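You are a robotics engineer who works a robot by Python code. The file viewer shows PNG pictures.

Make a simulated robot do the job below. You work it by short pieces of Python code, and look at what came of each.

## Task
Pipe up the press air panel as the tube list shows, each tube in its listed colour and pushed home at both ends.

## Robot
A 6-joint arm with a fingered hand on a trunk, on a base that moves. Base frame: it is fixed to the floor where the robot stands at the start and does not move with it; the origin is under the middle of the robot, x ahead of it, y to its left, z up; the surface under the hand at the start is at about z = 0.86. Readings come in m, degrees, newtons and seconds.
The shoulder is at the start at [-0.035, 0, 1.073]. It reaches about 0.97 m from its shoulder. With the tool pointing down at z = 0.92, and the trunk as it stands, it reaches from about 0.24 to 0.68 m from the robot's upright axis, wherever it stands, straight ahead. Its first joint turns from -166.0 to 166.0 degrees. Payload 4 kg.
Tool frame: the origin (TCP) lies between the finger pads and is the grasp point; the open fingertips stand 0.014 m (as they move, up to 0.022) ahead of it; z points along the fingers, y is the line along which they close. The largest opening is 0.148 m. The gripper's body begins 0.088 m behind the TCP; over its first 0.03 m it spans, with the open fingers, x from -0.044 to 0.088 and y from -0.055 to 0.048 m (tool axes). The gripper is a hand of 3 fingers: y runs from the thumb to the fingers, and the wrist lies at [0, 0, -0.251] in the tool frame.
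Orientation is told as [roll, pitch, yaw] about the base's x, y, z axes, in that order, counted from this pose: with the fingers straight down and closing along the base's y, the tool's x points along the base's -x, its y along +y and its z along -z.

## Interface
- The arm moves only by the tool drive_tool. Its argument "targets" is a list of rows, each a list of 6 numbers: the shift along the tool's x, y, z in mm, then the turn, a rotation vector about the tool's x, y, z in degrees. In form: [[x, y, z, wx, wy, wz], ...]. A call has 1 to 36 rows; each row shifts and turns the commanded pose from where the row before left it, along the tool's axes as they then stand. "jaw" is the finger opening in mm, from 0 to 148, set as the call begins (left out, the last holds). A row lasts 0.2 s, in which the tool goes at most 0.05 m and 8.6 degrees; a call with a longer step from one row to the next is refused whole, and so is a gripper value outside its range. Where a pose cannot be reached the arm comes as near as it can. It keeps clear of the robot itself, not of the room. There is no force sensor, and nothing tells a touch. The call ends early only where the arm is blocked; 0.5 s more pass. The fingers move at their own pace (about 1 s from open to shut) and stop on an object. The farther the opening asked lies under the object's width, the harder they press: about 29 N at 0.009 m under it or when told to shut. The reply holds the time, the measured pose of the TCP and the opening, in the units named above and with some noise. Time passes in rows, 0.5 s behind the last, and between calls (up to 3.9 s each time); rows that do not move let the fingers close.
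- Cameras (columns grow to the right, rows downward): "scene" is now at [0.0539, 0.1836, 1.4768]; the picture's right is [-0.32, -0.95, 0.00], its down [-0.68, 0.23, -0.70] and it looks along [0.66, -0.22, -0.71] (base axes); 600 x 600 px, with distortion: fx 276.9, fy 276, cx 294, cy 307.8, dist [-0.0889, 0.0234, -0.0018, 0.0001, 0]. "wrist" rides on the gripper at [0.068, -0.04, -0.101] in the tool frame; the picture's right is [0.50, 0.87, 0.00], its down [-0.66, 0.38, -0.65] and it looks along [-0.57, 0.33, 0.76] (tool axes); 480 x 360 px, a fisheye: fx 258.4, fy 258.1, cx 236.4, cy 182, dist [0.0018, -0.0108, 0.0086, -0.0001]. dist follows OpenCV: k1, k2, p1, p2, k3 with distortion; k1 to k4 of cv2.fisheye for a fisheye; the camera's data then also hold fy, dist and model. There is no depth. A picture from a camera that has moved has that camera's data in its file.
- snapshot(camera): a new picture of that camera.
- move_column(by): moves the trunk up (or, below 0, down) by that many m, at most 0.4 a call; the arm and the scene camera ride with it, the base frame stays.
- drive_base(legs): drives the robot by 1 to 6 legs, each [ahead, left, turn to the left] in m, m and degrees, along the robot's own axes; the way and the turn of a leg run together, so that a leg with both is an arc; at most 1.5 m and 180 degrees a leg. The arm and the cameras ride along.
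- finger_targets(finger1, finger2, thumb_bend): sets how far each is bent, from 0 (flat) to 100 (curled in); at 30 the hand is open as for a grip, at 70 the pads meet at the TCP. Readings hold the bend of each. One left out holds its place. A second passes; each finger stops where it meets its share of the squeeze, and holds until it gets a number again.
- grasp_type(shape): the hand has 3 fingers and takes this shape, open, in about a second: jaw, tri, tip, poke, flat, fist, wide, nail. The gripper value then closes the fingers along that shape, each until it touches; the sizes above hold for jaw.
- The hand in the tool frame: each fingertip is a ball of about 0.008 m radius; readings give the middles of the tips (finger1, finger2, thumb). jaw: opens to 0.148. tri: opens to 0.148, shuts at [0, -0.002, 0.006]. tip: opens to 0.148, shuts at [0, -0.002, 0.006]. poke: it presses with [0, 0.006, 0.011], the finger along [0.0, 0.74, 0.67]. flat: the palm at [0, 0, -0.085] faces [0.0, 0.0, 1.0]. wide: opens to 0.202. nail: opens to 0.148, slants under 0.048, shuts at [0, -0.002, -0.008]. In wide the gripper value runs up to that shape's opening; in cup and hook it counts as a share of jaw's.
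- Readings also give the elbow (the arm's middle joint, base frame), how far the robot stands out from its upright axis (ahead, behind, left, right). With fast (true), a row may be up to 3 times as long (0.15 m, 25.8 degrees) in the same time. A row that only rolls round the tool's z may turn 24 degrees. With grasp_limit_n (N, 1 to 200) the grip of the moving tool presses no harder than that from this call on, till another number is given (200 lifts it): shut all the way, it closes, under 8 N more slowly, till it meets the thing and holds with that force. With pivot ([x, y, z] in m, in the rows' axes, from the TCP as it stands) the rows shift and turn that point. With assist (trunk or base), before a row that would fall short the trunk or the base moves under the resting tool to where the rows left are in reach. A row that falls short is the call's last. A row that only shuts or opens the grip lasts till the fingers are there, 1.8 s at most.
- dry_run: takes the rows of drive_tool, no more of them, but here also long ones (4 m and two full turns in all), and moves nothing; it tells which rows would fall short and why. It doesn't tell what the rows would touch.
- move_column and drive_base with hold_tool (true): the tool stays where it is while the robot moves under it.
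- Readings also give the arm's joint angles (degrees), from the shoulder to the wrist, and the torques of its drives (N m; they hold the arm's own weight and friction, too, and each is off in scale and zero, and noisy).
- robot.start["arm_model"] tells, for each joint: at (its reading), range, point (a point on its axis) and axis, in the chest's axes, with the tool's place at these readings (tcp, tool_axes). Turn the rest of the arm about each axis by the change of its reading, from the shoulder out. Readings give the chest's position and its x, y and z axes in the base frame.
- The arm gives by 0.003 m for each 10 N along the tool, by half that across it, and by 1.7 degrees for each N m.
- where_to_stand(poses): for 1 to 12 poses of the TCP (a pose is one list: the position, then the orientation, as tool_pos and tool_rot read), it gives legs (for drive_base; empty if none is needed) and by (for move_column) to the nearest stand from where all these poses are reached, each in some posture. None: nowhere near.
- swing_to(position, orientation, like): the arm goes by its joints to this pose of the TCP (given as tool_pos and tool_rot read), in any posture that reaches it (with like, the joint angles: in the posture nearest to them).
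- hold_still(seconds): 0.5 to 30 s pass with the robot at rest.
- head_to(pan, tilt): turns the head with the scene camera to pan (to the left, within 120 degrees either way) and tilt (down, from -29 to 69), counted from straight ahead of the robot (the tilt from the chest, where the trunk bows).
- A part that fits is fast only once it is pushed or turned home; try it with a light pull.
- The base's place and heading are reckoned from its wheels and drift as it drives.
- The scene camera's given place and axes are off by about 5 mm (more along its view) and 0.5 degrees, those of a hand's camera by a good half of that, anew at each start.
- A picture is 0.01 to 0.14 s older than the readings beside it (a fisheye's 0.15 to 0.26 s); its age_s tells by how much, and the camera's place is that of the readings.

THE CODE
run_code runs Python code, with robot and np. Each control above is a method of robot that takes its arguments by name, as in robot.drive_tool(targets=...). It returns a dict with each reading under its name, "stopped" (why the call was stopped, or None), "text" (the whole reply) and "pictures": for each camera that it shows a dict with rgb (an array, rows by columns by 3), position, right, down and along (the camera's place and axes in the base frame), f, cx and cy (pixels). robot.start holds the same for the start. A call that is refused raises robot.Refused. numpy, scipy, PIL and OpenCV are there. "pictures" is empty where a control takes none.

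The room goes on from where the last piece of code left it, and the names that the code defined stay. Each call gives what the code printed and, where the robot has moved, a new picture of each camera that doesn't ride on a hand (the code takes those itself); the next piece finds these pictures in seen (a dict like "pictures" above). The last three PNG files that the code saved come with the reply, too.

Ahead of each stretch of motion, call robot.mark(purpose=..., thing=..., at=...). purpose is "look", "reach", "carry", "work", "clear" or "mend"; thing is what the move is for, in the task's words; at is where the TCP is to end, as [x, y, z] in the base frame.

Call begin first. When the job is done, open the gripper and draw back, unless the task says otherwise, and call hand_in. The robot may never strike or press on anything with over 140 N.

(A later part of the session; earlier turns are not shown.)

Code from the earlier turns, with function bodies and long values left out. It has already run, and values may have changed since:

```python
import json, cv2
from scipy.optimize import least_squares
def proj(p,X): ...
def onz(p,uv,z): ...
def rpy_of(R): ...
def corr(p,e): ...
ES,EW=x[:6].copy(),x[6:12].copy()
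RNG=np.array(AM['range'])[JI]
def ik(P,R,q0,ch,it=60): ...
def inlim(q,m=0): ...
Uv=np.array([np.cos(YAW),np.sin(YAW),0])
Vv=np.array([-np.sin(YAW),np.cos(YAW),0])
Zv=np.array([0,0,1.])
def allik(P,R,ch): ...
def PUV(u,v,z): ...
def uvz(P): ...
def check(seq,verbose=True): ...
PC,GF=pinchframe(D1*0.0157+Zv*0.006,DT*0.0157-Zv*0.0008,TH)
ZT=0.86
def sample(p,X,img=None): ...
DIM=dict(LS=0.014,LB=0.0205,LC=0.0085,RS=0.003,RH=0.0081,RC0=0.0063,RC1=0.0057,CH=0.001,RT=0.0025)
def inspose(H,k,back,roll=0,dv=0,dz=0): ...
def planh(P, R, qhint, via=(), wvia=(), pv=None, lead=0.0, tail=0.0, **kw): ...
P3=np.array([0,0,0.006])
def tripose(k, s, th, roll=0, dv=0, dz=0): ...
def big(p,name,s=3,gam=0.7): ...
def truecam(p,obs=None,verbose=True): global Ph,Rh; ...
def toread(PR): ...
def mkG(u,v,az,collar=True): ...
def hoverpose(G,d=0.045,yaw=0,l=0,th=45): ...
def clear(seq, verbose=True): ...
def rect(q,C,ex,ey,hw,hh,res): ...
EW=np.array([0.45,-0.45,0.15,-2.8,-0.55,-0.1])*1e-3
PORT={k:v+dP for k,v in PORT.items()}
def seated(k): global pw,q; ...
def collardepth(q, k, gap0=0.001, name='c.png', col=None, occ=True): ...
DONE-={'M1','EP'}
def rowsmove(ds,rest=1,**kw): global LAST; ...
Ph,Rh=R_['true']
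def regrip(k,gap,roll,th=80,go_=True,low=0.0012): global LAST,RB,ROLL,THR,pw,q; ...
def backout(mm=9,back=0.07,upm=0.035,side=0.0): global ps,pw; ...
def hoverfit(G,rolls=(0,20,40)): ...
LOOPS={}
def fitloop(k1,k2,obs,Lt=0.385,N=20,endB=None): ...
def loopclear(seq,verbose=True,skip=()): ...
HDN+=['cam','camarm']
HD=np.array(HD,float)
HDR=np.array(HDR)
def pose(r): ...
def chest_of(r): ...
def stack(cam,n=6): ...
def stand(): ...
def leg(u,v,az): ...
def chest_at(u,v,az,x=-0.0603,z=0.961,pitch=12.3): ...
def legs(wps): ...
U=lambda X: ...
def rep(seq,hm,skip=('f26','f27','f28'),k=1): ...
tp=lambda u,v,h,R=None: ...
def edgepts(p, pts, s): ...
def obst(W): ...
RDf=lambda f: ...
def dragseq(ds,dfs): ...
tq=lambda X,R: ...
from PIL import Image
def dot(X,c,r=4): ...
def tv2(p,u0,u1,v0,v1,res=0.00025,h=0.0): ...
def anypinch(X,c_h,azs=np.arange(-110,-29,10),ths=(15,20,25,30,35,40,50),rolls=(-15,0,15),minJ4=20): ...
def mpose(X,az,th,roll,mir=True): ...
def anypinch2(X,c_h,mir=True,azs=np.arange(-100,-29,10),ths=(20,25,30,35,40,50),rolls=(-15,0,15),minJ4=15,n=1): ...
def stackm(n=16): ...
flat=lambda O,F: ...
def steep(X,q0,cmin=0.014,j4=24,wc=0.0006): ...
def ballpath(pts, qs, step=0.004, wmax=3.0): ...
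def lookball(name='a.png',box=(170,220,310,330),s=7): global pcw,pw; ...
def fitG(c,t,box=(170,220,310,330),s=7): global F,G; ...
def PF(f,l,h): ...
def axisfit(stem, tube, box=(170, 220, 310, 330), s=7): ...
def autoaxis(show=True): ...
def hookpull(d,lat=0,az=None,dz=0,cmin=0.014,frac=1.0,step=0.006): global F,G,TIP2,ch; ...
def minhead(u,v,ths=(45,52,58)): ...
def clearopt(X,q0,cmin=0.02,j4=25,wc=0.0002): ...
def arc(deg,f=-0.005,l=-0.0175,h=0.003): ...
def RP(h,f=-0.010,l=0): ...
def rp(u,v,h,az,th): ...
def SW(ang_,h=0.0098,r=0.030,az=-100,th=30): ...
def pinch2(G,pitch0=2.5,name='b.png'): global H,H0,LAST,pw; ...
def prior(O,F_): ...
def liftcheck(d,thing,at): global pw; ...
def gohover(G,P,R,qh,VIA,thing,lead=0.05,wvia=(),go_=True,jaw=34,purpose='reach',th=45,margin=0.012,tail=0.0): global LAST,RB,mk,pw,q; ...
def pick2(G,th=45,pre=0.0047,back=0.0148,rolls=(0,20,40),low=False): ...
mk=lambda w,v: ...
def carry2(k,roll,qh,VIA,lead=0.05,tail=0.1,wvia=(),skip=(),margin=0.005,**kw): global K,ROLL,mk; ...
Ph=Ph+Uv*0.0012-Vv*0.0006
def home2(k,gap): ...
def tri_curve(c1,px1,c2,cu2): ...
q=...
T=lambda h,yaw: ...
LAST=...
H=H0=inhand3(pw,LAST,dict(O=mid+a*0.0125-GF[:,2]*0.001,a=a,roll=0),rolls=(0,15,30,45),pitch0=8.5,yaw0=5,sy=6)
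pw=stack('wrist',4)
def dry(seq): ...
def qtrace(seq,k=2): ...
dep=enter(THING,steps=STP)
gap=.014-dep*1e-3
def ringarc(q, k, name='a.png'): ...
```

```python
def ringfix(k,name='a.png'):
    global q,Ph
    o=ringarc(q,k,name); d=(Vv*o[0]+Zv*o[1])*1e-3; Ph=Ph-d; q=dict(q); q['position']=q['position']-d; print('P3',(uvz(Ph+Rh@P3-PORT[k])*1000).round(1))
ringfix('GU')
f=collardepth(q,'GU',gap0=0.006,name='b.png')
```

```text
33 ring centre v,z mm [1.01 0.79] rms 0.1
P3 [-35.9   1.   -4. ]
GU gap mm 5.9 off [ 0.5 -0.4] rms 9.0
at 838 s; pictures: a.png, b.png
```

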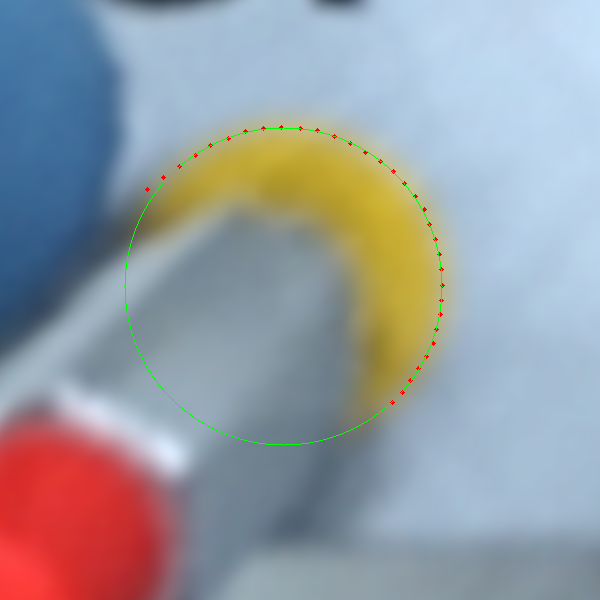

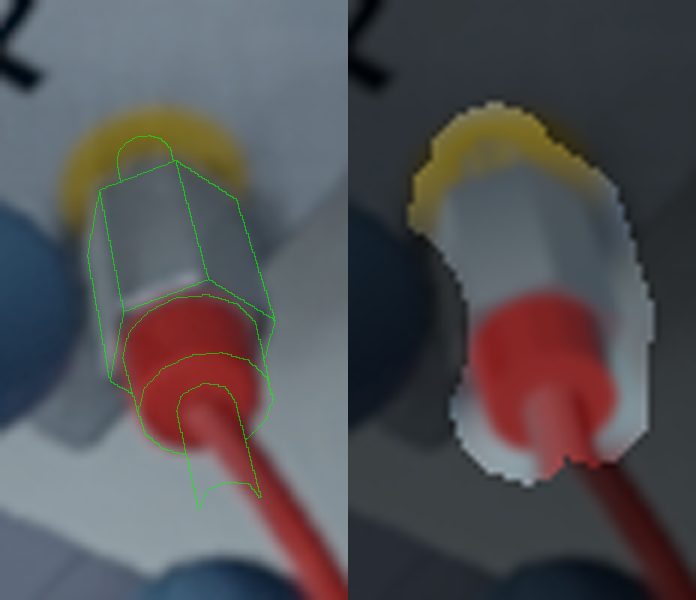

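```python
gap=0.006
f=home2('GU',gap)
```

```text
trim [ 0.1 -1.2  2.8]
838.8 jaw [68.0, 68.0, 68.0] [[0.0102, 0.0055, 0.0058], [-0.0093, 0.0044, 0.0065], [-0.0004, -0.0112, 0.0052]] 0.0072
F [ 3.3 -0.2 -0.3] P3 [-40.4   1.8   1.7] tips u [-41.5 -40.7 -39.3]
841.1 jaw [70.0, 71.0, 71.0] [[0.0076, 0.0049, 0.0035], [-0.0067, 0.0037, 0.0044], [-0.0008, -0.0046, 0.0028]] 0.0056
F [28.4  1.1  1.7] P3 [-32.9   2.2   2.5] tips u [-36.2 -35.2 -35.2]
at 841 s; pictures: scene, b.png, c.png
```

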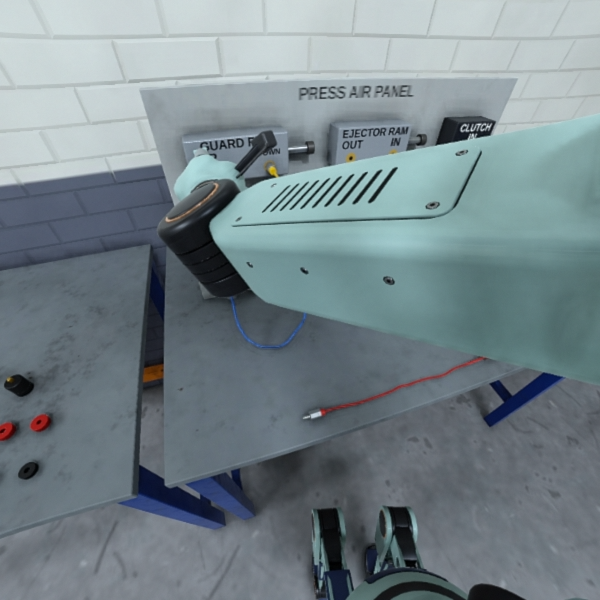

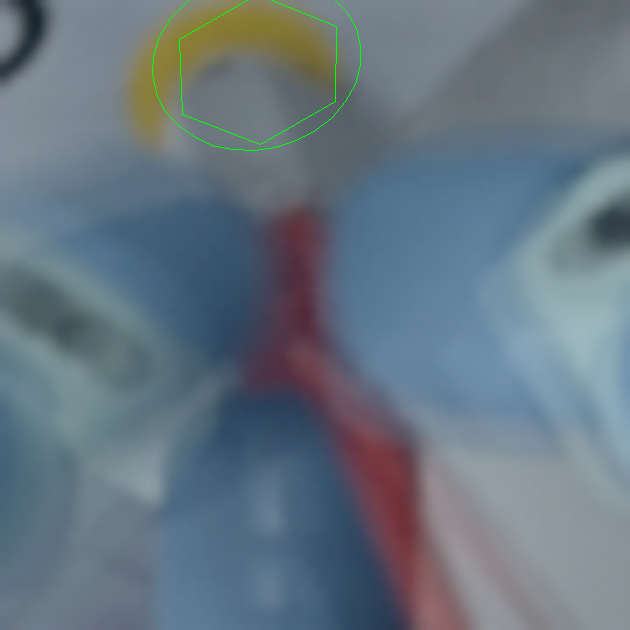

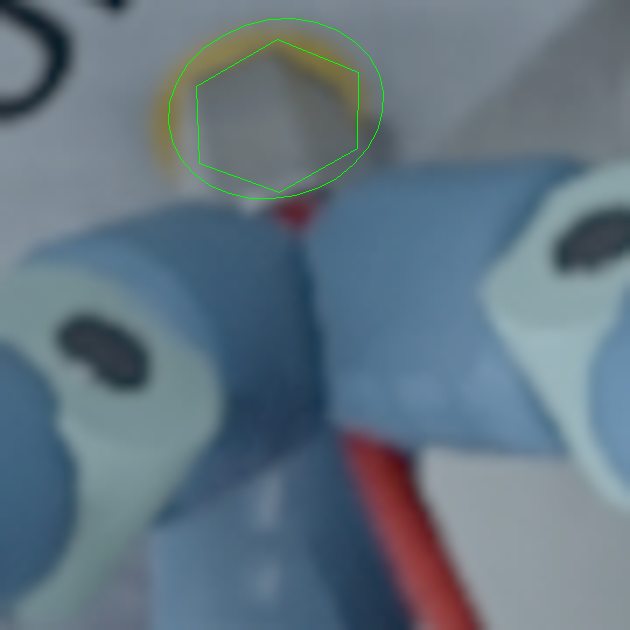

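```python
def ringarc(q,k,name='a.png',thr=0.45):
    I=q['rgb'].astype(float); Y=((I[...,0]+I[...,1])/2-I[...,2])/(I.mean(2)+20); Y=Y[...,None]
    pts=[]; rs=np.arange(0.005,0.0145,0.0001)
    for t in np.radians(np.arange(0,360,6)):
        d=np.cos(t)*Vv+np.sin(t)*Zv; X=PORT[k]+rs[:,None]*d; y=sample(q,X,Y)[0][:,0]
        hi=y.max(); i=y.argmax(); lo=y[i:].min()
        if hi<thr or lo>0.05: continue
        j=i+np.argmax(y[i:]<(hi+lo)/2)
        if j>=len(rs)-5: continue
        pts.append(rs[j]*np.array([np.cos(t),np.sin(t)]))
    pts=np.array(pts)*1000; s=least_squares(lambda c:np.linalg.norm(pts-c,axis=1)-9.55,[0,0],loss='soft_l1',f_scale=0.2)
    print(len(pts),'ring centre v,z mm',s.x.round(2),'rms',np.sqrt(np.mean(s.fun**2)).round(2))
    J=rect(q,PORT[k],-Vv,-Zv,0.018,0.018,0.00006)[0]; J=(255*(np.clip(J/J.max(),0,1))**0.8).astype(np.uint8).copy(); c=J.shape[0]//2
    for p_ in pts: cv2.circle(J,(int(c-p_[0]/0.06),int(c-p_[1]/0.06)),2,(255,0,0),-1)
    cv2.circle(J,(int(c-s.x[0]/0.06),int(c-s.x[1]/0.06)),int(9.55/0.06),(0,255,0),1); Image.fromarray(J).save(name); return s.x
def ringfix(k,name='a.png',thr=0.45):
    global q,Ph
    o=ringarc(q,k,name,thr); d=(Vv*o[0]+Zv*o[1])*1e-3; Ph=Ph-d; q=dict(q); q['position']=q['position']-d; print('P3',(uvz(Ph+Rh@P3-PORT[k])*1000).round(1))
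ringfix('GU','b.png',0.2)
f=collardepth(q,'GU',name='a.png')
```

```text
37 ring centre v,z mm [1.51 0.7 ] rms 0.52
P3 [-32.9   0.6   1.8]
GU gap mm 1.2 off [-0.   0.1] rms 4.9
at 841 s; pictures: b.png, a.png
```

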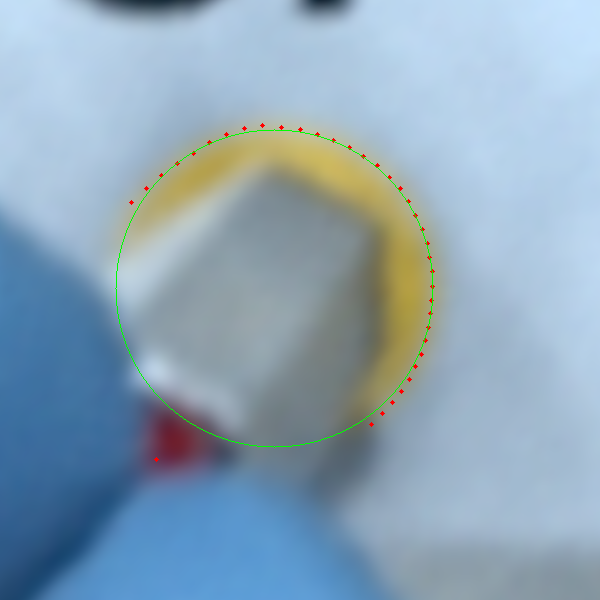

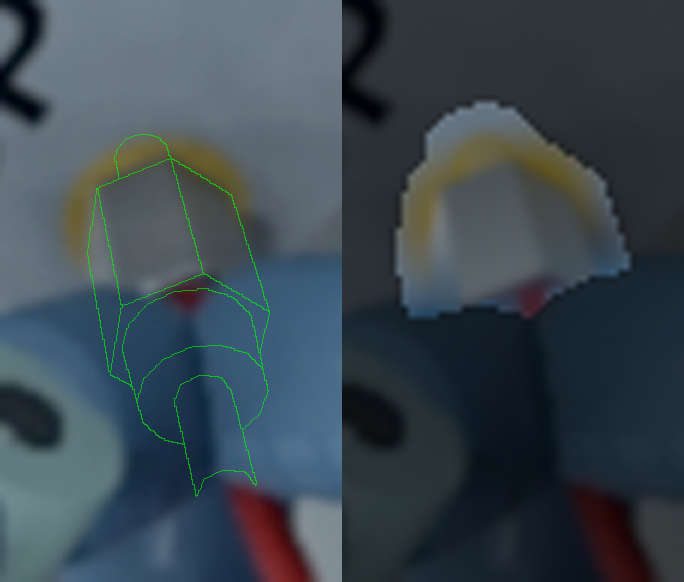

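```python
print(DIM, uvz(q['position']-PORT['GU']))
big(pw,'w.png',2)
q_=q; Ph_=Ph.copy(); ims=[]
for k_,c_ in (('GB','red'),('GA','yellow'),('GD','yellow')):
    print(k_,proj(q,PORT[k_]))
    try:
        COL=c_; f=collardepth(q,k_,name='c.png',occ=False); ims.append(np.array(Image.open('c.png').convert('RGB').resize((900,450))))
    except Exception as e: print(e)
COL='red'
Image.fromarray(np.concatenate(ims,0)).save('a.png')
```

```text
{'LS': 0.0141, 'LB': 0.0196, 'LC': 0.0076, 'RS': 0.0029, 'RH': 0.00785, 'RC0': 0.0062, 'RC1': 0.0058, 'CH': 0.001, 'RT': 0.0025} [-0.1305 -0.0578  0.0704]
GB [[433.8854 107.4787]]
GB gap mm 1.8 off [-0.6  0.1] rms 9.6
GA [[394.6896 142.8251]]
GA gap mm 0.5 off [-0.3 -0.2] rms 11.9
GD [[349.4463   6.886 ]]
GD gap mm -0.9 off [-0.7 -0.6] rms 7.0
at 841 s; pictures: w.png, c.png, a.png
```

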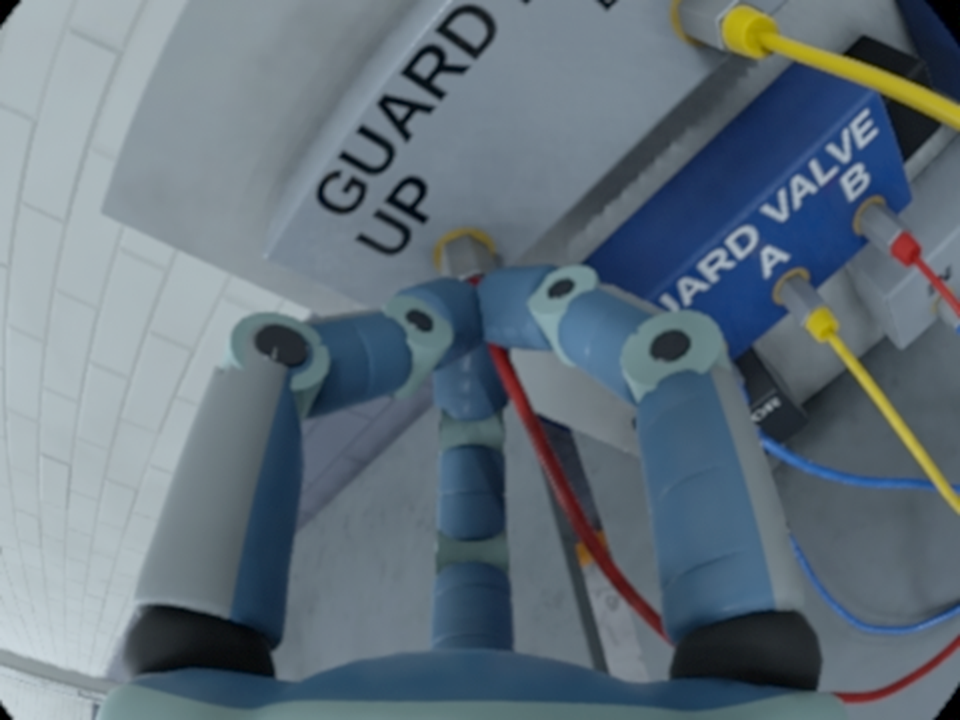

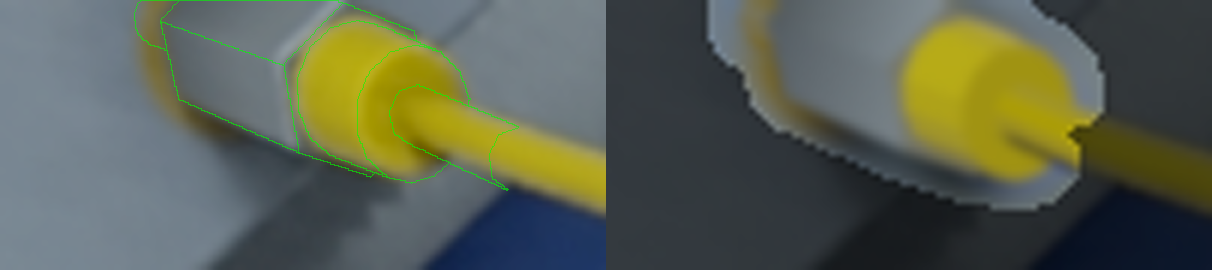

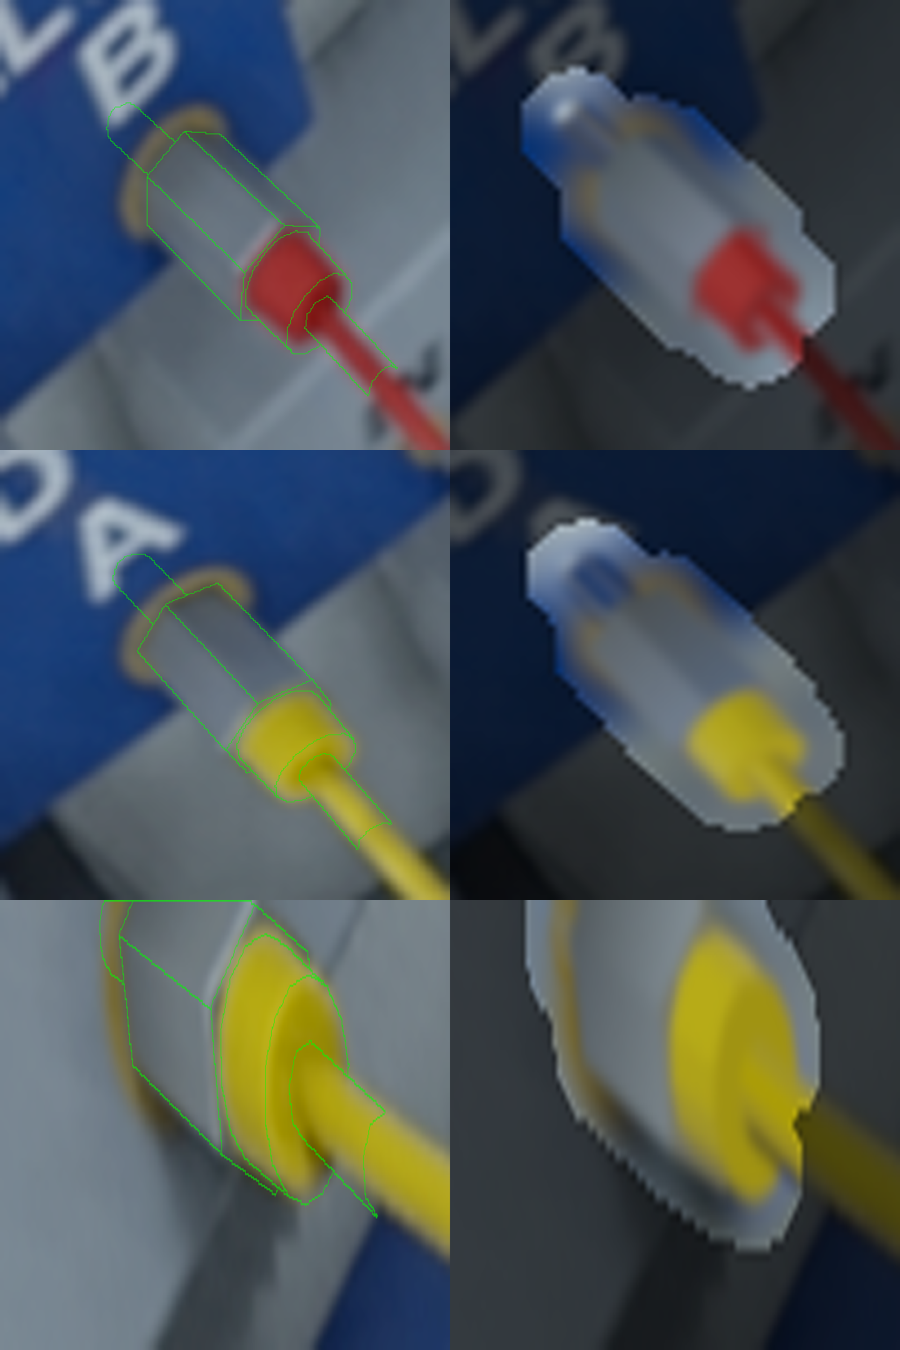

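```python
pwa=pw; qa=q_
rowsmove([Uv*0.0022],rest=2); f=seated('GU'); ringfix('GU','b.png',0.2); f=collardepth(q,'GU',name='a.png')
A_=rect(qa,PORT['GU'],-Vv,-Zv,0.018,0.018,0.00006)[0]; B_=rect(q,PORT['GU'],-Vv,-Zv,0.018,0.018,0.00006)[0]
I=np.concatenate([A_,B_],1); Image.fromarray((255*np.clip(I/I.max(),0,1)**0.8).astype(np.uint8)).save('b.png')
```

```text
841.9 jaw [70.0, 71.0, 71.0] [[0.0076, 0.0049, 0.0035], [-0.0067, 0.0037, 0.0044], [-0.0008, -0.0046, 0.0028]] 0.0057
F [34.8  2.6  2.5] P3 [-33.4   2.6   2.1] tips u [-36.7 -35.6 -35.7]
40 ring centre v,z mm [ 2.04 -0.22] rms 0.46
P3 [-33.4   0.6   2.3]
GU gap mm 1.0 off [-0. -0.] rms 4.8
at 842 s; pictures: scene, c.png, a.png, b.png
```

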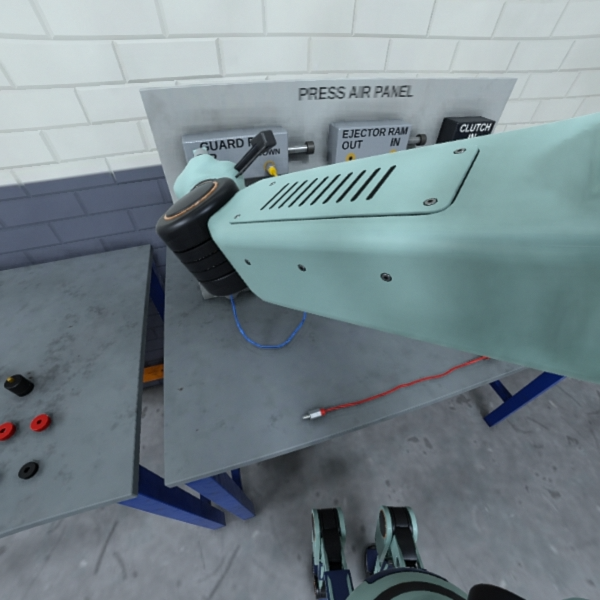

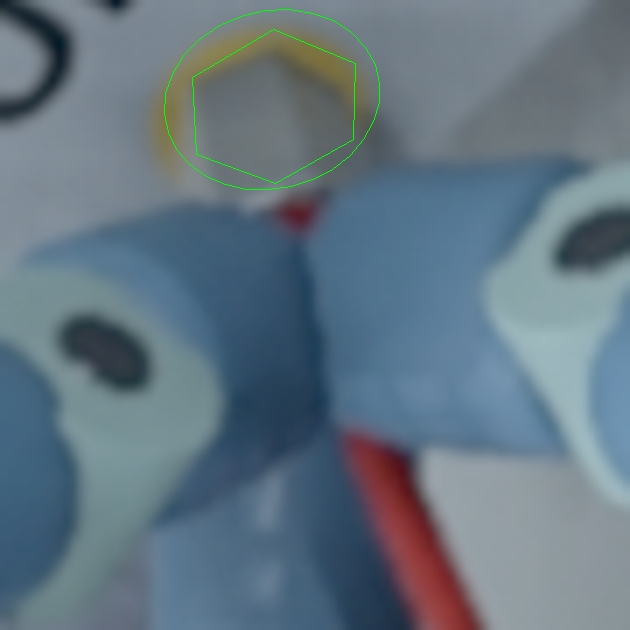

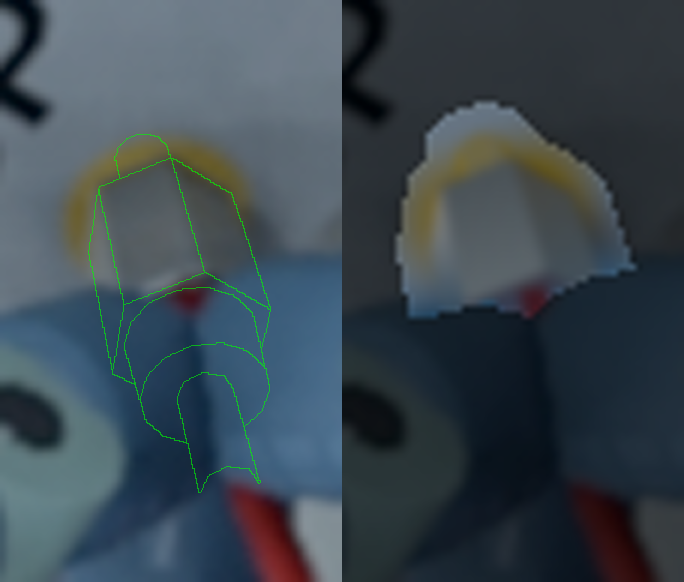

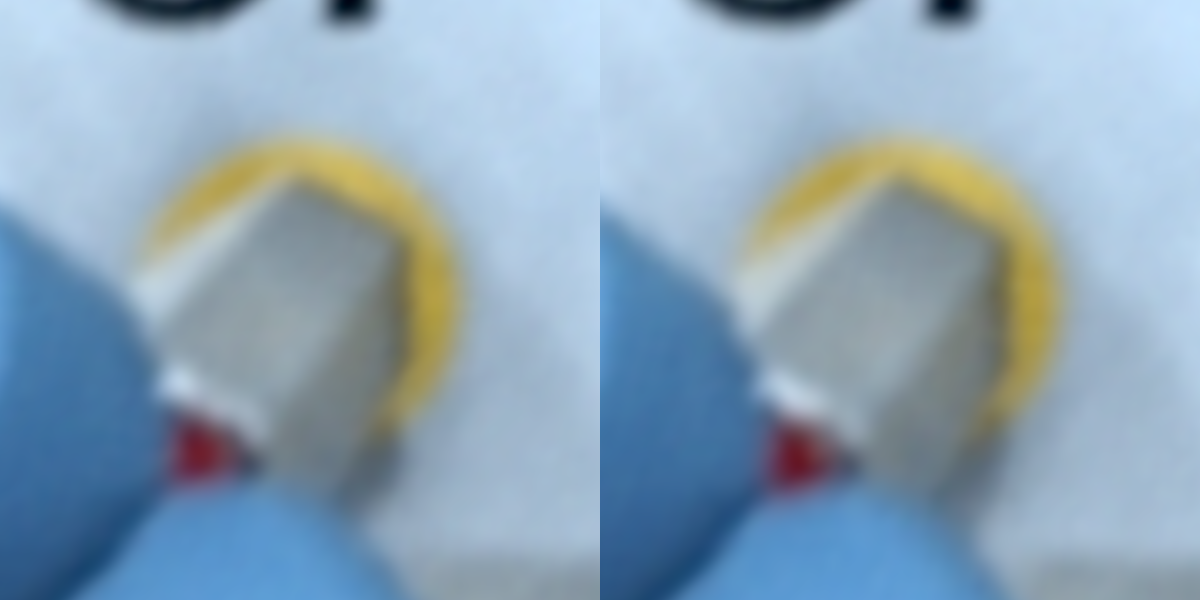

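```python
DONE.add('GU'); backout(11,back=.08,upm=.04)
```

```text
unloaded F [ 8.7 -2.  -1.6]
t 844.6 err mm [ 4.6 -1.8 -1.3] deg 0.13 q [-57.2, -13.0, 0.0, 113.4, 76.5, -43.5, 94.2]
at 845 s; pictures: scene, w.png
```

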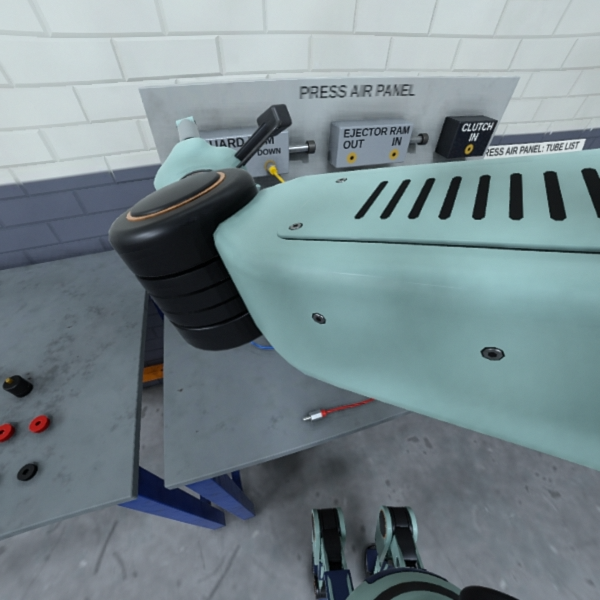

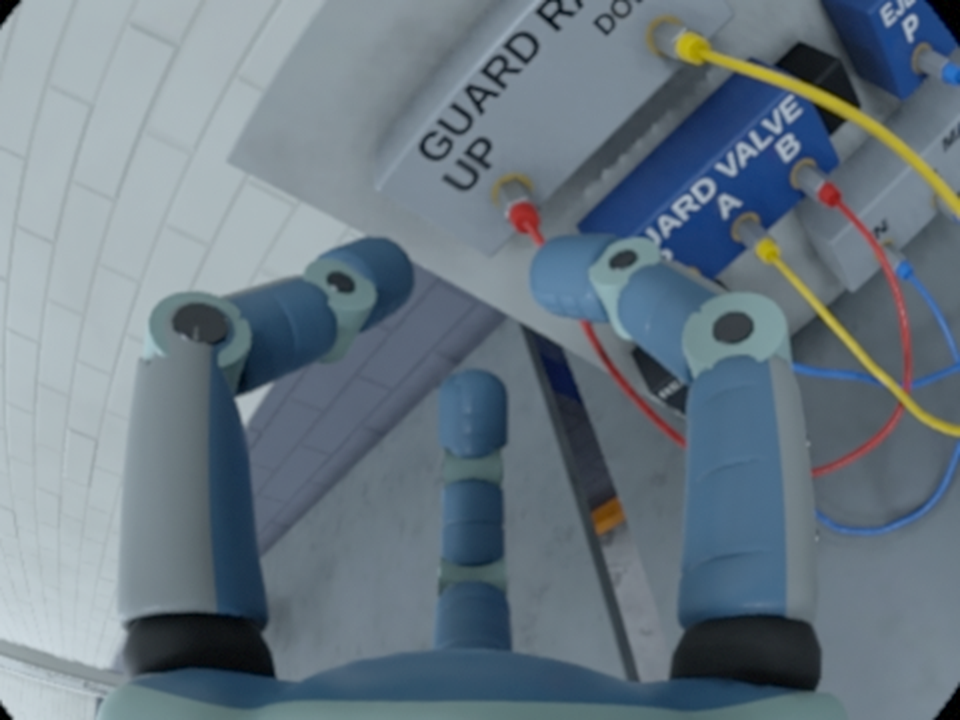

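```python
ps=stack('scene',6); pw=stack('wrist',6); q=truecam(pw,{})
LOOPS.pop('GB-tail')
a1=np.array([(838,203),(870,235),(897,280),(908,340),(905,400),(880,440),(820,470)])/2-0.25; a2=np.array([(685,445),(640,405),(600,355),(585,325),(540,240)])/2-0.25
sc=np.array([(288,240),(290,260),(285,280),(268,293),(245,293),(228,283),(216,255),(212,215)],float)
X=fitloop('GB','GU',[(q,a1),(q,a2),(corr(ps,ES),sc)],Lt=.378); print(uvz(X[::2]).round(3))
print('GA-GD',uvz(LOOPS['GA-GD'][::6]).round(3))
print({k:uvz(v).round(3).tolist() for k,v in PORT.items()})
for nm in LOOPS: 
    U_=uvz(LOOPS[nm]); print(nm,'apex',U_[U_[:,0].argmin()].round(3),'v',U_[:,1].min().round(3),U_[:,1].max().round(3),'z',U_[:,2].min().round(3),U_[:,2].max().round(3))
```

```text
rings [] true-read uvz mm [-0.4 -0.4 -0.3] deg 0.16
[[0.59  0.055 1.062]
 [0.555 0.057 1.047]
 [0.524 0.07  1.028]
 [0.5   0.095 1.012]
 [0.496 0.133 1.01 ]
 [0.498 0.167 1.026]
 [0.508 0.186 1.057]
 [0.524 0.19  1.092]
 [0.54  0.189 1.127]
 [0.561 0.181 1.158]
 [0.59  0.172 1.182]]
GA-GD [[0.59  0.103 1.062]
 [0.553 0.102 1.05 ]
 [0.517 0.098 1.036]
 [0.482 0.084 1.035]
 [0.456 0.068 1.058]
 [0.442 0.062 1.093]
 [0.46  0.054 1.126]
 [0.489 0.059 1.15 ]
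 [0.525 0.064 1.163]
 [0.562 0.069 1.174]]
{'REG': [0.621, 0.183, 0.942], 'MIN': [0.621, 0.023, 0.942], 'M1': [0.621, -0.042, 0.942], 'M2': [0.621, -0.107, 0.942], 'M3': [0.621, -0.172, 0.942], 'M4': [0.621, -0.237, 0.942], 'PS': [0.621, -0.387, 0.942], 'GP': [0.621, 0.151, 1.062], 'GA': [0.621, 0.103, 1.062], 'GB': [0.621, 0.055, 1.062], 'EP': [0.621, -0.059, 1.062], 'EA': [0.621, -0.107, 1.062], 'EB': [0.621, -0.155, 1.062], 'CP': [0.621, -0.291, 1.062], 'CA': [0.621, -0.343, 1.062], 'GU': [0.621, 0.172, 1.182], 'GD': [0.621, 0.073, 1.182], 'EO': [0.621, -0.082, 1.182], 'EI': [0.621, -0.172, 1.182], 'CI': [0.621, -0.357, 1.182]}
EP-M1 apex [ 0.437 -0.054  1.019] v -0.069 -0.042 z 0.934 1.069
M2-GP apex [0.486 0.002 0.974] v -0.107 0.151 z 0.942 1.062
REG-MIN apex [0.444 0.116 0.903] v 0.023 0.184 z 0.903 0.942
M3-PS apex [ 0.472 -0.277  0.876] v -0.387 -0.172 z 0.876 0.942
M4-CP apex [ 0.483 -0.338  0.991] v -0.363 -0.237 z 0.91 1.062
GA-GD apex [0.442 0.062 1.093] v 0.054 0.103 z 1.033 1.182
GB-GU apex [0.495 0.116 1.008] v 0.055 0.19 z 1.008 1.182
at 845 s; pictures: none, as the robot has not moved
```

```python
U0=uvz(LOOPS['GA-GD']); t=np.linspace(0,1,len(U0)); base=0.103+(0.073-0.103)*(3*t**2-2*t**3); bul=U0[:,1]-base
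def predloop(k1,k2,b=1.0):
    v1,v2=uvz(PORT[k1])[1],uvz(PORT[k2])[1]; return np.array([PUV(u,v,z) for u,v,z in zip(U0[:,0],v1+(v2-v1)*(3*t**2-2*t**3)+b*bul,U0[:,2])])
print('bulge',bul.min().round(3))
def cl(P,R,X):
    D=np.linalg.norm((P+HD@R.T)[:,None]-X[None],axis=2)-HDR[:,None]-0.002; a_=np.unravel_index(D.argmin(),D.shape)[0]; return int(round(D.min()*1000)),HDN[a_]
ch=chest_of(LAST); Hn=dict(H)
for k_,X in (('EA',LOOPS['EP-M1']),('EB',predloop('EA','EO',0)),('EB',predloop('EA','EO',1)),('EO',LOOPS['EP-M1']),('EI',predloop('EA','EO',1)),('CA',LOOPS['M4-CP'])):
    print(k_)
    for ro in (-30,-15,0,15,30,45):
        P,R=inspose(Hn,k_,-0.007,ro); P2,R2=tripose(k_,0.033,80,ro); P3_,R3=tripose(k_,0.036,65,ro)
        a=allik(P,R,ch); b=allik(P2,R2,ch)
        print('  roll',ro,'pinch',cl(P,R,X),[x.astype(int).tolist() for x in a if inlim(x)] if a else None,'tri',cl(P2,R2,X),cl(P3_,R3,X),[x.astype(int).tolist() for x in b if inlim(x)] if b else None)
```

```text
bulge -0.03
EA
  roll -30 pinch (-9, 'f2') [[-18, 6, 88, -43, 43, -165], [-18, 6, 88, 137, -43, 15]] tri (-1, 'body') (-3, 'f2') [[-2, 0, 124, -16, -38, 160]]
  roll -15 pinch (-4, 'f2') [[-11, 6, 84, 163, -42, -2]] tri (4, 'body') (-3, 'f2') [[0, 0, 123, 157, 37, 1]]
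  roll 0 pinch (6, 'f2') [[-4, 7, 81, 9, 46, 163]] tri (4, 'f2') (-5, 'f2') [[1, 0, 122, -30, -38, -158], [1, 0, 122, 150, 38, 22]]
  roll 15 pinch (15, 'f2') [[3, 10, 78, 29, 53, 153], [3, 10, 78, -151, -53, -27]] tri (-3, 'f2') (-7, 'f2') [[3, 1, 121, -36, -40, -139], [3, 1, 121, 144, 40, 41]]
  roll 30 pinch (21, 'f2') [[9, 14, 76, 46, 62, 148], [9, 14, 76, -134, -62, -32]] tri (-10, 'f2') (3, 'f2') [[5, 2, 121, -40, -43, -121], [5, 2, 121, 140, 43, 59]]
  roll 45 pinch (26, 'f2') [[14, 18, 75, 59, 70, 146], [14, 18, 75, -121, -70, -34]] tri (2, 'f2') (11, 'f2') [[6, 3, 121, -43, -47, -105], [6, 3, 121, 137, 47, 75]]
EB
  roll -30 pinch (-29, 'body') [[-12, 6, 87, 142, -40, 7]] tri (3, 'body') (-13, 'body') [[5, 2, 121, -27, -39, 170], [5, 2, 121, 153, 39, -10]]
  roll -15 pinch (-5, 'body') [[-5, 7, 82, -10, 41, 169]] tri (2, 'f2') (-2, 'f2') [[7, 2, 120, -34, -39, -169], [7, 2, 120, 146, 39, 11]]
  roll 0 pinch (10, 'f2') [[2, 10, 78, 14, 48, 155]] tri (-5, 'f2') (3, 'f2') [[8, 2, 119, -41, -40, -150], [8, 2, 119, 139, 40, 30]]
  roll 15 pinch (16, 'f2') [[9, 13, 73, 32, 57, 149], [9, 13, 73, -148, -57, -31]] tri (-1, 'f2') (7, 'f2') [[10, 3, 118, -46, -43, -131], [10, 3, 118, 134, 43, 49]]
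  roll 30 pinch (21, 'f2') [[14, 18, 70, 47, 67, 146], [14, 18, 70, -133, -67, -34]] tri (5, 'f2') (13, 'f2') [[11, 4, 117, -49, -46, -114], [11, 4, 117, 131, 46, 66]]
  roll 45 pinch (26, 'f2') [[18, 23, 68, 59, 76, 146], [18, 23, 68, -121, -76, -34]] tri (13, 'f2') (18, 'f2') [[13, 5, 117, -50, -50, -99], [13, 5, 117, 130, 50, 81]]
EB
  roll -30 pinch (-36, 'body') [[-12, 6, 87, 142, -40, 7]] tri (-21, 'body') (-35, 'body') [[5, 2, 121, -27, -39, 170], [5, 2, 121, 153, 39, -10]]
  roll -15 pinch (-16, 'body') [[-5, 7, 82, -10, 41, 169]] tri (-15, 'body') (-23, 'body') [[7, 2, 120, -34, -39, -169], [7, 2, 120, 146, 39, 11]]
  roll 0 pinch (10, 'f2') [[2, 10, 78, 14, 48, 155]] tri (-9, 'body') (-10, 'body') [[8, 2, 119, -41, -40, -150], [8, 2, 119, 139, 40, 30]]
  roll 15 pinch (16, 'f2') [[9, 13, 73, 32, 57, 149], [9, 13, 73, -148, -57, -31]] tri (-4, 'body') (3, 'body') [[10, 3, 118, -46, -43, -131], [10, 3, 118, 134, 43, 49]]
  roll 30 pinch (21, 'f2') [[14, 18, 70, 47, 67, 146], [14, 18, 70, -133, -67, -34]] tri (0, 'body') (13, 'f2') [[11, 4, 117, -49, -46, -114], [11, 4, 117, 131, 46, 66]]
  roll 45 pinch (26, 'f2') [[18, 23, 68, 59, 76, 146], [18, 23, 68, -121, -76, -34]] tri (4, 'body') (18, 'f2') [[13, 5, 117, -50, -50, -99], [13, 5, 117, 130, 50, 81]]
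EO
  roll -30 pinch (99, 'f2') [[-23, 6, 68, 143, -61, 4]] tri (66, 'f2') (78, 'f2') [[-7, -10, 114, -17, -17, 163], [-7, -10, 114, 163, 17, -17]]
  roll -15 pinch (104, 'f2') [] tri (76, 'f2') (88, 'f2') [[-5, -10, 113, -32, -17, -167], [-5, -10, 113, 148, 17, 13]]
  roll 0 pinch (108, 'f2') [[-8, 9, 59, 4, 66, 170]] tri (87, 'thumb') (97, 'f2') [[-3, -10, 112, -45, -19, -139], [-3, -10, 112, 135, 19, 41]]
  roll 15 pinch (110, 'f1') [[0, 11, 57, 22, 71, 167], [0, 11, 57, -158, -71, -13]] tri (86, 'thumb') (99, 'thumb') [[-1, -9, 112, -53, -23, -117], [-1, -9, 112, 127, 23, 63]]
  roll 30 pinch (105, 'f1') [[7, 13, 56, 39, 75, 165], [7, 13, 56, -141, -75, -15]] tri (81, 'f1') (92, 'f1') [[1, -9, 112, -57, -27, -100], [1, -9, 112, 123, 27, 80]]
  roll 45 pinch (101, 'f1') [[12, 16, 58, 55, 79, 164], [12, 16, 58, -125, -79, -16]] tri (70, 'f1') (83, 'f1') [[2, -8, 112, -57, -32, -85], [2, -8, 112, 123, 32, 95]]
EI
  roll -30 pinch (23, 'f2') [[-10, 7, 67, -27, 56, 171], [-10, 7, 67, 153, -56, -9]] tri (27, 'f2') (24, 'f2') [[8, -6, 109, -53, -25, -162], [8, -6, 109, 127, 25, 18]]
  roll -15 pinch (31, 'f2') [[-3, 10, 59, -6, 62, 163]] tri (26, 'f2') (25, 'f2') [[10, -6, 108, -61, -28, -139], [10, -6, 108, 119, 28, 41]]
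  roll 0 pinch (42, 'f2') [[4, 14, 51, 13, 71, 159]] tri (23, 'f2') (26, 'f2') [[12, -5, 106, -67, -31, -119], [12, -5, 106, 113, 31, 61]]
  roll 15 pinch (51, 'f2') [[11, 19, 44, 29, 79, 159], [11, 19, 44, -151, -79, -21]] tri (23, 'f2') (31, 'f2') [[13, -4, 106, -70, -35, -102], [13, -4, 106, 110, 35, 78]]
  roll 30 pinch (60, 'f2') [[17, 24, 40, 44, 86, 162], [17, 24, 40, -136, -86, -18]] tri (28, 'f2') (41, 'f2') [[15, -3, 105, -70, -39, -87], [15, -3, 105, 110, 39, 93]]
  roll 45 pinch (66, 'f2') [[21, 28, 39, 57, 90, 165], [21, 28, 39, -123, -90, -15]] tri (38, 'f2') (50, 'f2') [[16, -2, 105, -69, -43, -74], [16, -2, 105, 111, 43, 106]]
CA
  roll -30 pinch (-7, 'f2') [[11, 15, 74, -8, 35, 149]] tri (2, 'thumb') (-3, 'f2') [[27, 16, 101, -58, -48, -163], [27, 16, 101, 122, 48, 17]]
  roll -15 pinch (-2, 'f2') [[17, 20, 63, 13, 49, 139]] tri (-3, 'thumb') (-7, 'f2') [[28, 16, 99, -63, -49, -145], [28, 16, 99, 117, 49, 35]]
  roll 0 pinch (5, 'f2') [[22, 27, 50, 27, 64, 138], [22, 27, 50, -153, -64, -42]] tri (-6, 'f2') (-7, 'f2') [[29, 17, 97, -66, -51, -127], [29, 17, 97, 114, 51, 53]]
  roll 15 pinch (11, 'f2') [[26, 37, 33, 38, 80, 144], [26, 37, 33, -142, -80, -36]] tri (-6, 'f2') (-2, 'f2') [[30, 19, 95, -69, -54, -110], [30, 19, 95, 111, 54, 70]]
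  roll 30 pinch (17, 'f2') None tri (0, 'f2') (3, 'f2') [[31, 20, 94, -70, -58, -95], [31, 20, 94, 110, 58, 85]]
  roll 45 pinch (22, 'f2') None tri (-9, 'f1') (5, 'f1') [[32, 22, 93, -70, -61, -80], [32, 22, 93, 110, 61, 100]]
at 845 s; pictures: none, as the robot has not moved
```

```python
pc=corr(ps,ES)
print(uvz(onz(pc,[(397,316),(412,313),(461,313),(476,309),(303,419),(323,413)],ZT+0.007)).round(3))
G=mkG(.432,-.39,90); COL='yellow'
for th in (45,40,38,35):
    for d in (0.045,0):
        P,R=hoverpose(G,d,th=th); print(th,d,[x.astype(int).tolist() for x in allik(P,R,ch)],round(loopclear([(P,R)],False),3))
print(RNG)
```

```text
[[ 0.468 -0.183  0.868]
 [ 0.466 -0.224  0.868]
 [ 0.429 -0.344  0.868]
 [ 0.429 -0.391  0.868]
 [ 0.302  0.108  0.868]
 [ 0.301  0.07   0.868]]
Traceback (most recent call last):
  File "code544", line 6, in <module>
    P,R=hoverpose(G,d,th=th); print(th,d,[x.astype(int).tolist() for x in allik(P,R,ch)],round(loopclear([(P,R)],False),3))
                                                                          ~~~~~^^^^^^^^
TypeError: 'NoneType' object is not iterable
at 845 s; pictures: none, as the robot has not moved
```

```python
def iks(P,R,seeds=([-20,20,110,10,40,0],[20,40,60,40,90,40],[0,20,100,130,-70,120])):
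    ch=chest_of(LAST); out=[]
    for s in seeds:
        q_,e=ik(P,R,s,ch,200)
        if e<1e-3 and q_[2]>0:
            for qq in (q_,np.r_[q_[:3],q_[3]+180,-q_[4],q_[5]+180]):
                qq=qq.copy(); qq[[3,5]]=(qq[[3,5]]+180)%360-180; l=qq.round().astype(int).tolist()
                if inlim(qq) and l not in out: out.append(l)
            return out
    return None
G=mkG(.429,-.391,90)
for th in (45,40,38,35,32):
    for d in (0.045,0.02,0):
        P,R=hoverpose(G,d,th=th); print(th,d,iks(P,R),allik(P,R,ch),round(loopclear([(P,R)],False),3))
print(RNG)
```

```text
45 0.045 None None 0.066
45 0.02 None None 0.048
45 0 None None 0.037
40 0.045 None None 0.053
40 0.02 None None 0.036
40 0 None None 0.025
38 0.045 None None 0.048
38 0.02 None None 0.031
38 0 [] [array([ 34.,  61.,  20.,  33., 117.,  46.]), array([  34.,   61.,   20., -147., -117., -134.])] 0.021
35 0.045 None None 0.04
35 0.02 None None 0.023
35 0 [[34, 55, 30, 30, 111, 43], [34, 55, 30, -150, -111, -137]] [array([ 34.,  55.,  30.,  30., 111.,  43.]), array([  34.,   55.,   30., -150., -111., -137.])] 0.014
32 0.045 None None 0.032
32 0.02 [[34, 55, 26, 28, 113, 44], [34, 55, 26, -152, -113, -136]] [array([ 34.,  55.,  26.,  28., 113.,  44.]), array([  34.,   55.,   26., -152., -113., -136.])] 0.016
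32 0 [[33, 51, 36, 27, 107, 41], [33, 51, 36, -153, -107, -139]] [array([ 33.,  51.,  36.,  27., 107.,  41.]), array([  33.,   51.,   36., -153., -107., -139.])] 0.007
[[-164.  164.]
 [ -84.  118.]
 [   2.  147.]
 [-164.  164.]
 [-115.  115.]
 [-172.  172.]]
at 845 s; pictures: none, as the robot has not moved
```

```python
print(Uv,Vv,ES,EW)
P,R=hoverpose(G,0.045,th=42); P1,R1=hoverpose(G,0,th=42)
print(robot.where_to_stand(poses=[list(P)+list(rpy_of(R)),list(P1)+list(rpy_of(R1))]))
```

```text
[0.9571 0.2899 0.    ] [-0.2899  0.9571  0.    ] [ 0.0026 -0.0012  0.0063 -0.0063  0.0055 -0.0015] [ 0.0005 -0.0005  0.0001 -0.0028 -0.0006 -0.0001]
{'stopped': None, 'text': 'legs: [[0.15, -0.15, 0.0]]\nby: 0.0', 'legs': [[0.15, -0.15, 0.0]], 'by': 0.0, 'pictures': {}}
at 845 s; pictures: scene
```

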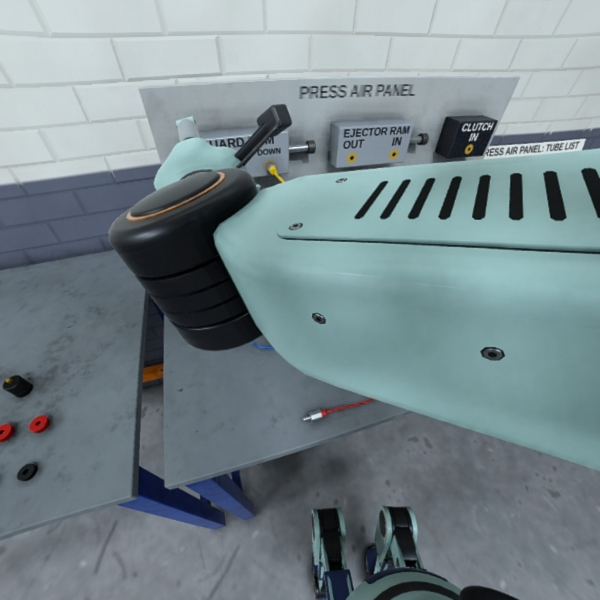

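```python
def hov2(G,h,th,yaw=0,f=0,l=0):
    P,R=hoverpose(G,0,yaw=yaw,l=l,th=th); return P+Zv*h+G['a']*f,R
for th in (38,36,34,30):
    for yaw in (0,-5):
        print(th,yaw,[(h,(iks(*hov2(G,h,th,yaw)) or [None])[0]) for h in (-0.005,0.012,0.03)],round(loopclear([hov2(G,0,th,yaw)],False),3))
loopclear([hov2(G,0,35,0)])
```

```text
38 0 [(-0.005, None), (0.012, None), (0.03, None)] 0.021
38 -5 [(-0.005, [35, 55, 32, 33, 110, 46]), (0.012, [35, 55, 30, 34, 112, 47]), (0.03, None)] 0.027
36 0 [(-0.005, [34, 57, 29, 30, 112, 43]), (0.012, None), (0.03, None)] 0.016
36 -5 [(-0.005, [35, 53, 36, 32, 107, 45]), (0.012, [35, 53, 34, 32, 110, 46]), (0.03, [35, 53, 30, 33, 112, 48])] 0.022
34 0 [(-0.005, [33, 54, 33, 29, 109, 42]), (0.012, [34, 54, 30, 29, 111, 43]), (0.03, [34, 55, 26, 30, 115, 45])] 0.012
34 -5 [(-0.005, [34, 51, 39, 30, 105, 44]), (0.012, [34, 51, 37, 31, 107, 45]), (0.03, [35, 51, 34, 31, 110, 47])] 0.018
30 0 [(-0.005, [33, 49, 41, 26, 103, 40]), (0.012, [33, 49, 38, 26, 105, 41]), (0.03, [33, 49, 35, 26, 108, 43])] 0.003
30 -5 [(-0.005, [33, 47, 45, 27, 100, 44]), (0.012, [33, 47, 43, 28, 102, 45]), (0.03, [34, 47, 40, 28, 104, 46])] 0.009
loop M4-CP 14 mm (0, 'cam', [0.5, -0.363, 1.012])
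at 845 s; pictures: none, as the robot has not moved
```

```python
THING='yellow tube EJECTOR VALVE A - EJECTOR RAM OUT'
P,R=hov2(G,0.032,34,-4,f=0.0); print(iks(P,R))
print(uvz(pose(LAST)[0]+pose(LAST)[1]@PC))
for VIA in ([PUV(.49,.0,1.25),PUV(.43,-.2,1.17),PUV(.41,-.33,1.0)],[PUV(.48,.0,1.24),PUV(.41,-.22,1.12),PUV(.405,-.34,.98)]):
    sq=planh(P,R,np.array([35,52,35,32,110,47.]),via=VIA,lead=0.0,tail=0.05,w=7.5,v=0.04)
    print(check(sq),clear(sq),loopclear(sq),dry(sq)); qtrace(sq)
```

```text
[[34, 51, 32, 31, 111, 47], [34, 51, 32, -149, -111, -133]]
[0.5105 0.179  1.2145]
rows 22 ok True ikerr 0.0 qend [ 34.  51.  32.  31. 111.  47.] min [-57. -30.  32.  31. -44.  47.] max [ 37.  51. 118.  76. 111.  94.] step [ 9.  9. 13. 13.  9. 12.] zmin 0.8949 umax 0.5259
panel clearance mm 95.2 (21, 'cam')
loop M4-CP 17 mm (21, 'cam', [0.511, -0.362, 1.019])
True 0.09517702444756626 0.01730493740790013 True
0 [-56. -14. 114.  76. -41.  93.] [0.51  0.17  1.218] az 8 el 34
2 [-43. -22. 117.  72. -27.  89.] [0.507 0.104 1.239] az 15 el 35
4 [-26. -27. 118.  67.  -9.  83.] [0.496 0.025 1.249] az 23 el 31
6 [ -7. -30. 117.  60.   9.  79.] [ 0.474 -0.052  1.243] az 27 el 22
8 [ 10. -28. 115.  56.  26.  73.] [ 0.453 -0.124  1.215] az 27 el 10
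10 [ 24. -22. 108.  51.  43.  68.] [ 0.433 -0.191  1.176] az 30 el -3
12 [ 33. -10.  98.  46.  60.  62.] [ 0.419 -0.245  1.128] az 38 el -12
14 [36.  4. 87. 42. 74. 58.] [ 0.412 -0.287  1.072] az 49 el -16
16 [37. 19. 72. 38. 88. 54.] [ 0.41  -0.321  1.017] az 63 el -15
18 [ 36.  35.  53.  33. 102.  49.] [ 0.414 -0.348  0.965] az 77 el -12
20 [ 34.  50.  34.  31. 111.  47.] [ 0.427 -0.372  0.913] az 86 el -11
21 [ 34.  51.  32.  31. 111.  47.] [ 0.429 -0.375  0.904] az 86 el -11
rows 22 ok True ikerr 0.0 qend [ 34.  51.  32.  31. 111.  47.] min [-57. -31.  32.  31. -44.  47.] max [ 38.  51. 120.  76. 111.  94.] step [10.  9. 13. 10.  9.  9.] zmin 0.8949 umax 0.5259
panel clearance mm 95.2 (21, 'cam')
loop M4-CP 17 mm (21, 'cam', [0.511, -0.362, 1.019])
True 0.0951770245452338 0.017304937318399244 True
0 [-56. -14. 114.  76. -41.  93.] [0.509 0.17  1.218] az 8 el 34
2 [-43. -22. 118.  72. -27.  89.] [0.501 0.104 1.234] az 16 el 34
4 [-26. -28. 120.  67.  -8.  82.] [0.487 0.026 1.24 ] az 23 el 30
6 [ -7. -31. 119.  60.  10.  78.] [ 0.465 -0.049  1.231] az 27 el 21
8 [ 10. -29. 117.  56.  26.  73.] [ 0.443 -0.117  1.198] az 28 el 9
10 [ 23. -23. 112.  51.  42.  68.] [ 0.423 -0.179  1.154] az 30 el -3
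12 [ 33. -12. 103.  46.  59.  63.] [ 0.406 -0.235  1.107] az 37 el -12
14 [37.  3. 90. 42. 74. 58.] [ 0.4   -0.283  1.058] az 49 el -15
16 [38. 19. 74. 38. 88. 54.] [ 0.402 -0.323  1.008] az 62 el -14
18 [ 37.  36.  54.  33. 102.  49.] [ 0.409 -0.35   0.96 ] az 77 el -12
20 [ 35.  50.  34.  31. 111.  47.] [ 0.426 -0.372  0.913] az 86 el -11
21 [ 34.  51.  32.  31. 111.  47.] [ 0.429 -0.375  0.904] az 86 el -11
at 845 s; pictures: scene
```

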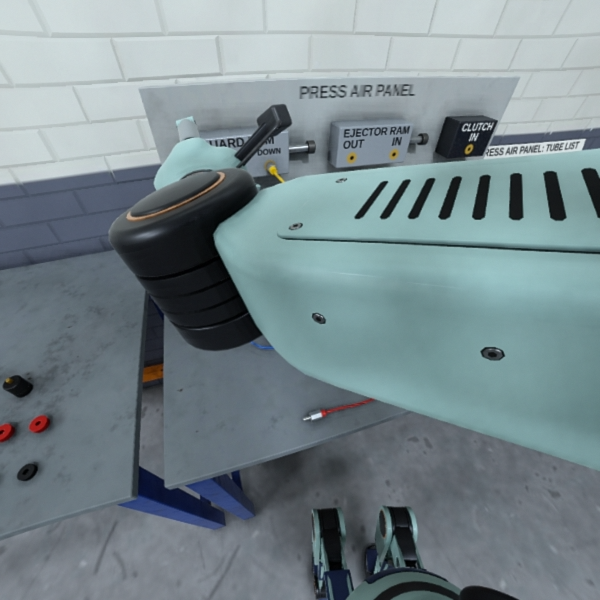

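```python
gohover(G,P,R,[35,52,35,32,110,47],[PUV(.525,.03,1.245),PUV(.45,-.19,1.18),PUV(.41,-.33,1.0)],THING,lead=0.0,tail=0.05,th=35,jaw=None)
G=hoverfit(G)
```

```text
rows 22 ok True ikerr 0.0 qend [ 34.  51.  32.  31. 111.  47.] min [-57. -26.  32.  31. -44.  47.] max [ 37.  51. 115.  76. 111.  94.] step [ 9.  9. 13.  9.  9.  8.] zmin 0.8949 umax 0.5395
panel clearance mm 95.2 (21, 'cam')
loop M4-CP 17 mm (21, 'cam', [0.511, -0.362, 1.019])
loops 0.017
t 849.5 err mm [-2.   2.7  1.1] deg 0.05 q [34.3, 50.7, 0.0, 33.6, 31.0, 110.3, 46.3]
rings [] true-read uvz mm [ 1.5 -2.  -0.4] deg 0.3
O uvz [ 0.4312 -0.3618  0.8684] az 87.4 init az 90.0 roll 32 rms 2.7
tips in plug frame (fwd,left,up) [[-14.6, -16.7, 35.5], [-14.4, 19.1, 34.9]] hand yaw vs plug -1.5
at 851 s; pictures: scene, w.png, a.png
```

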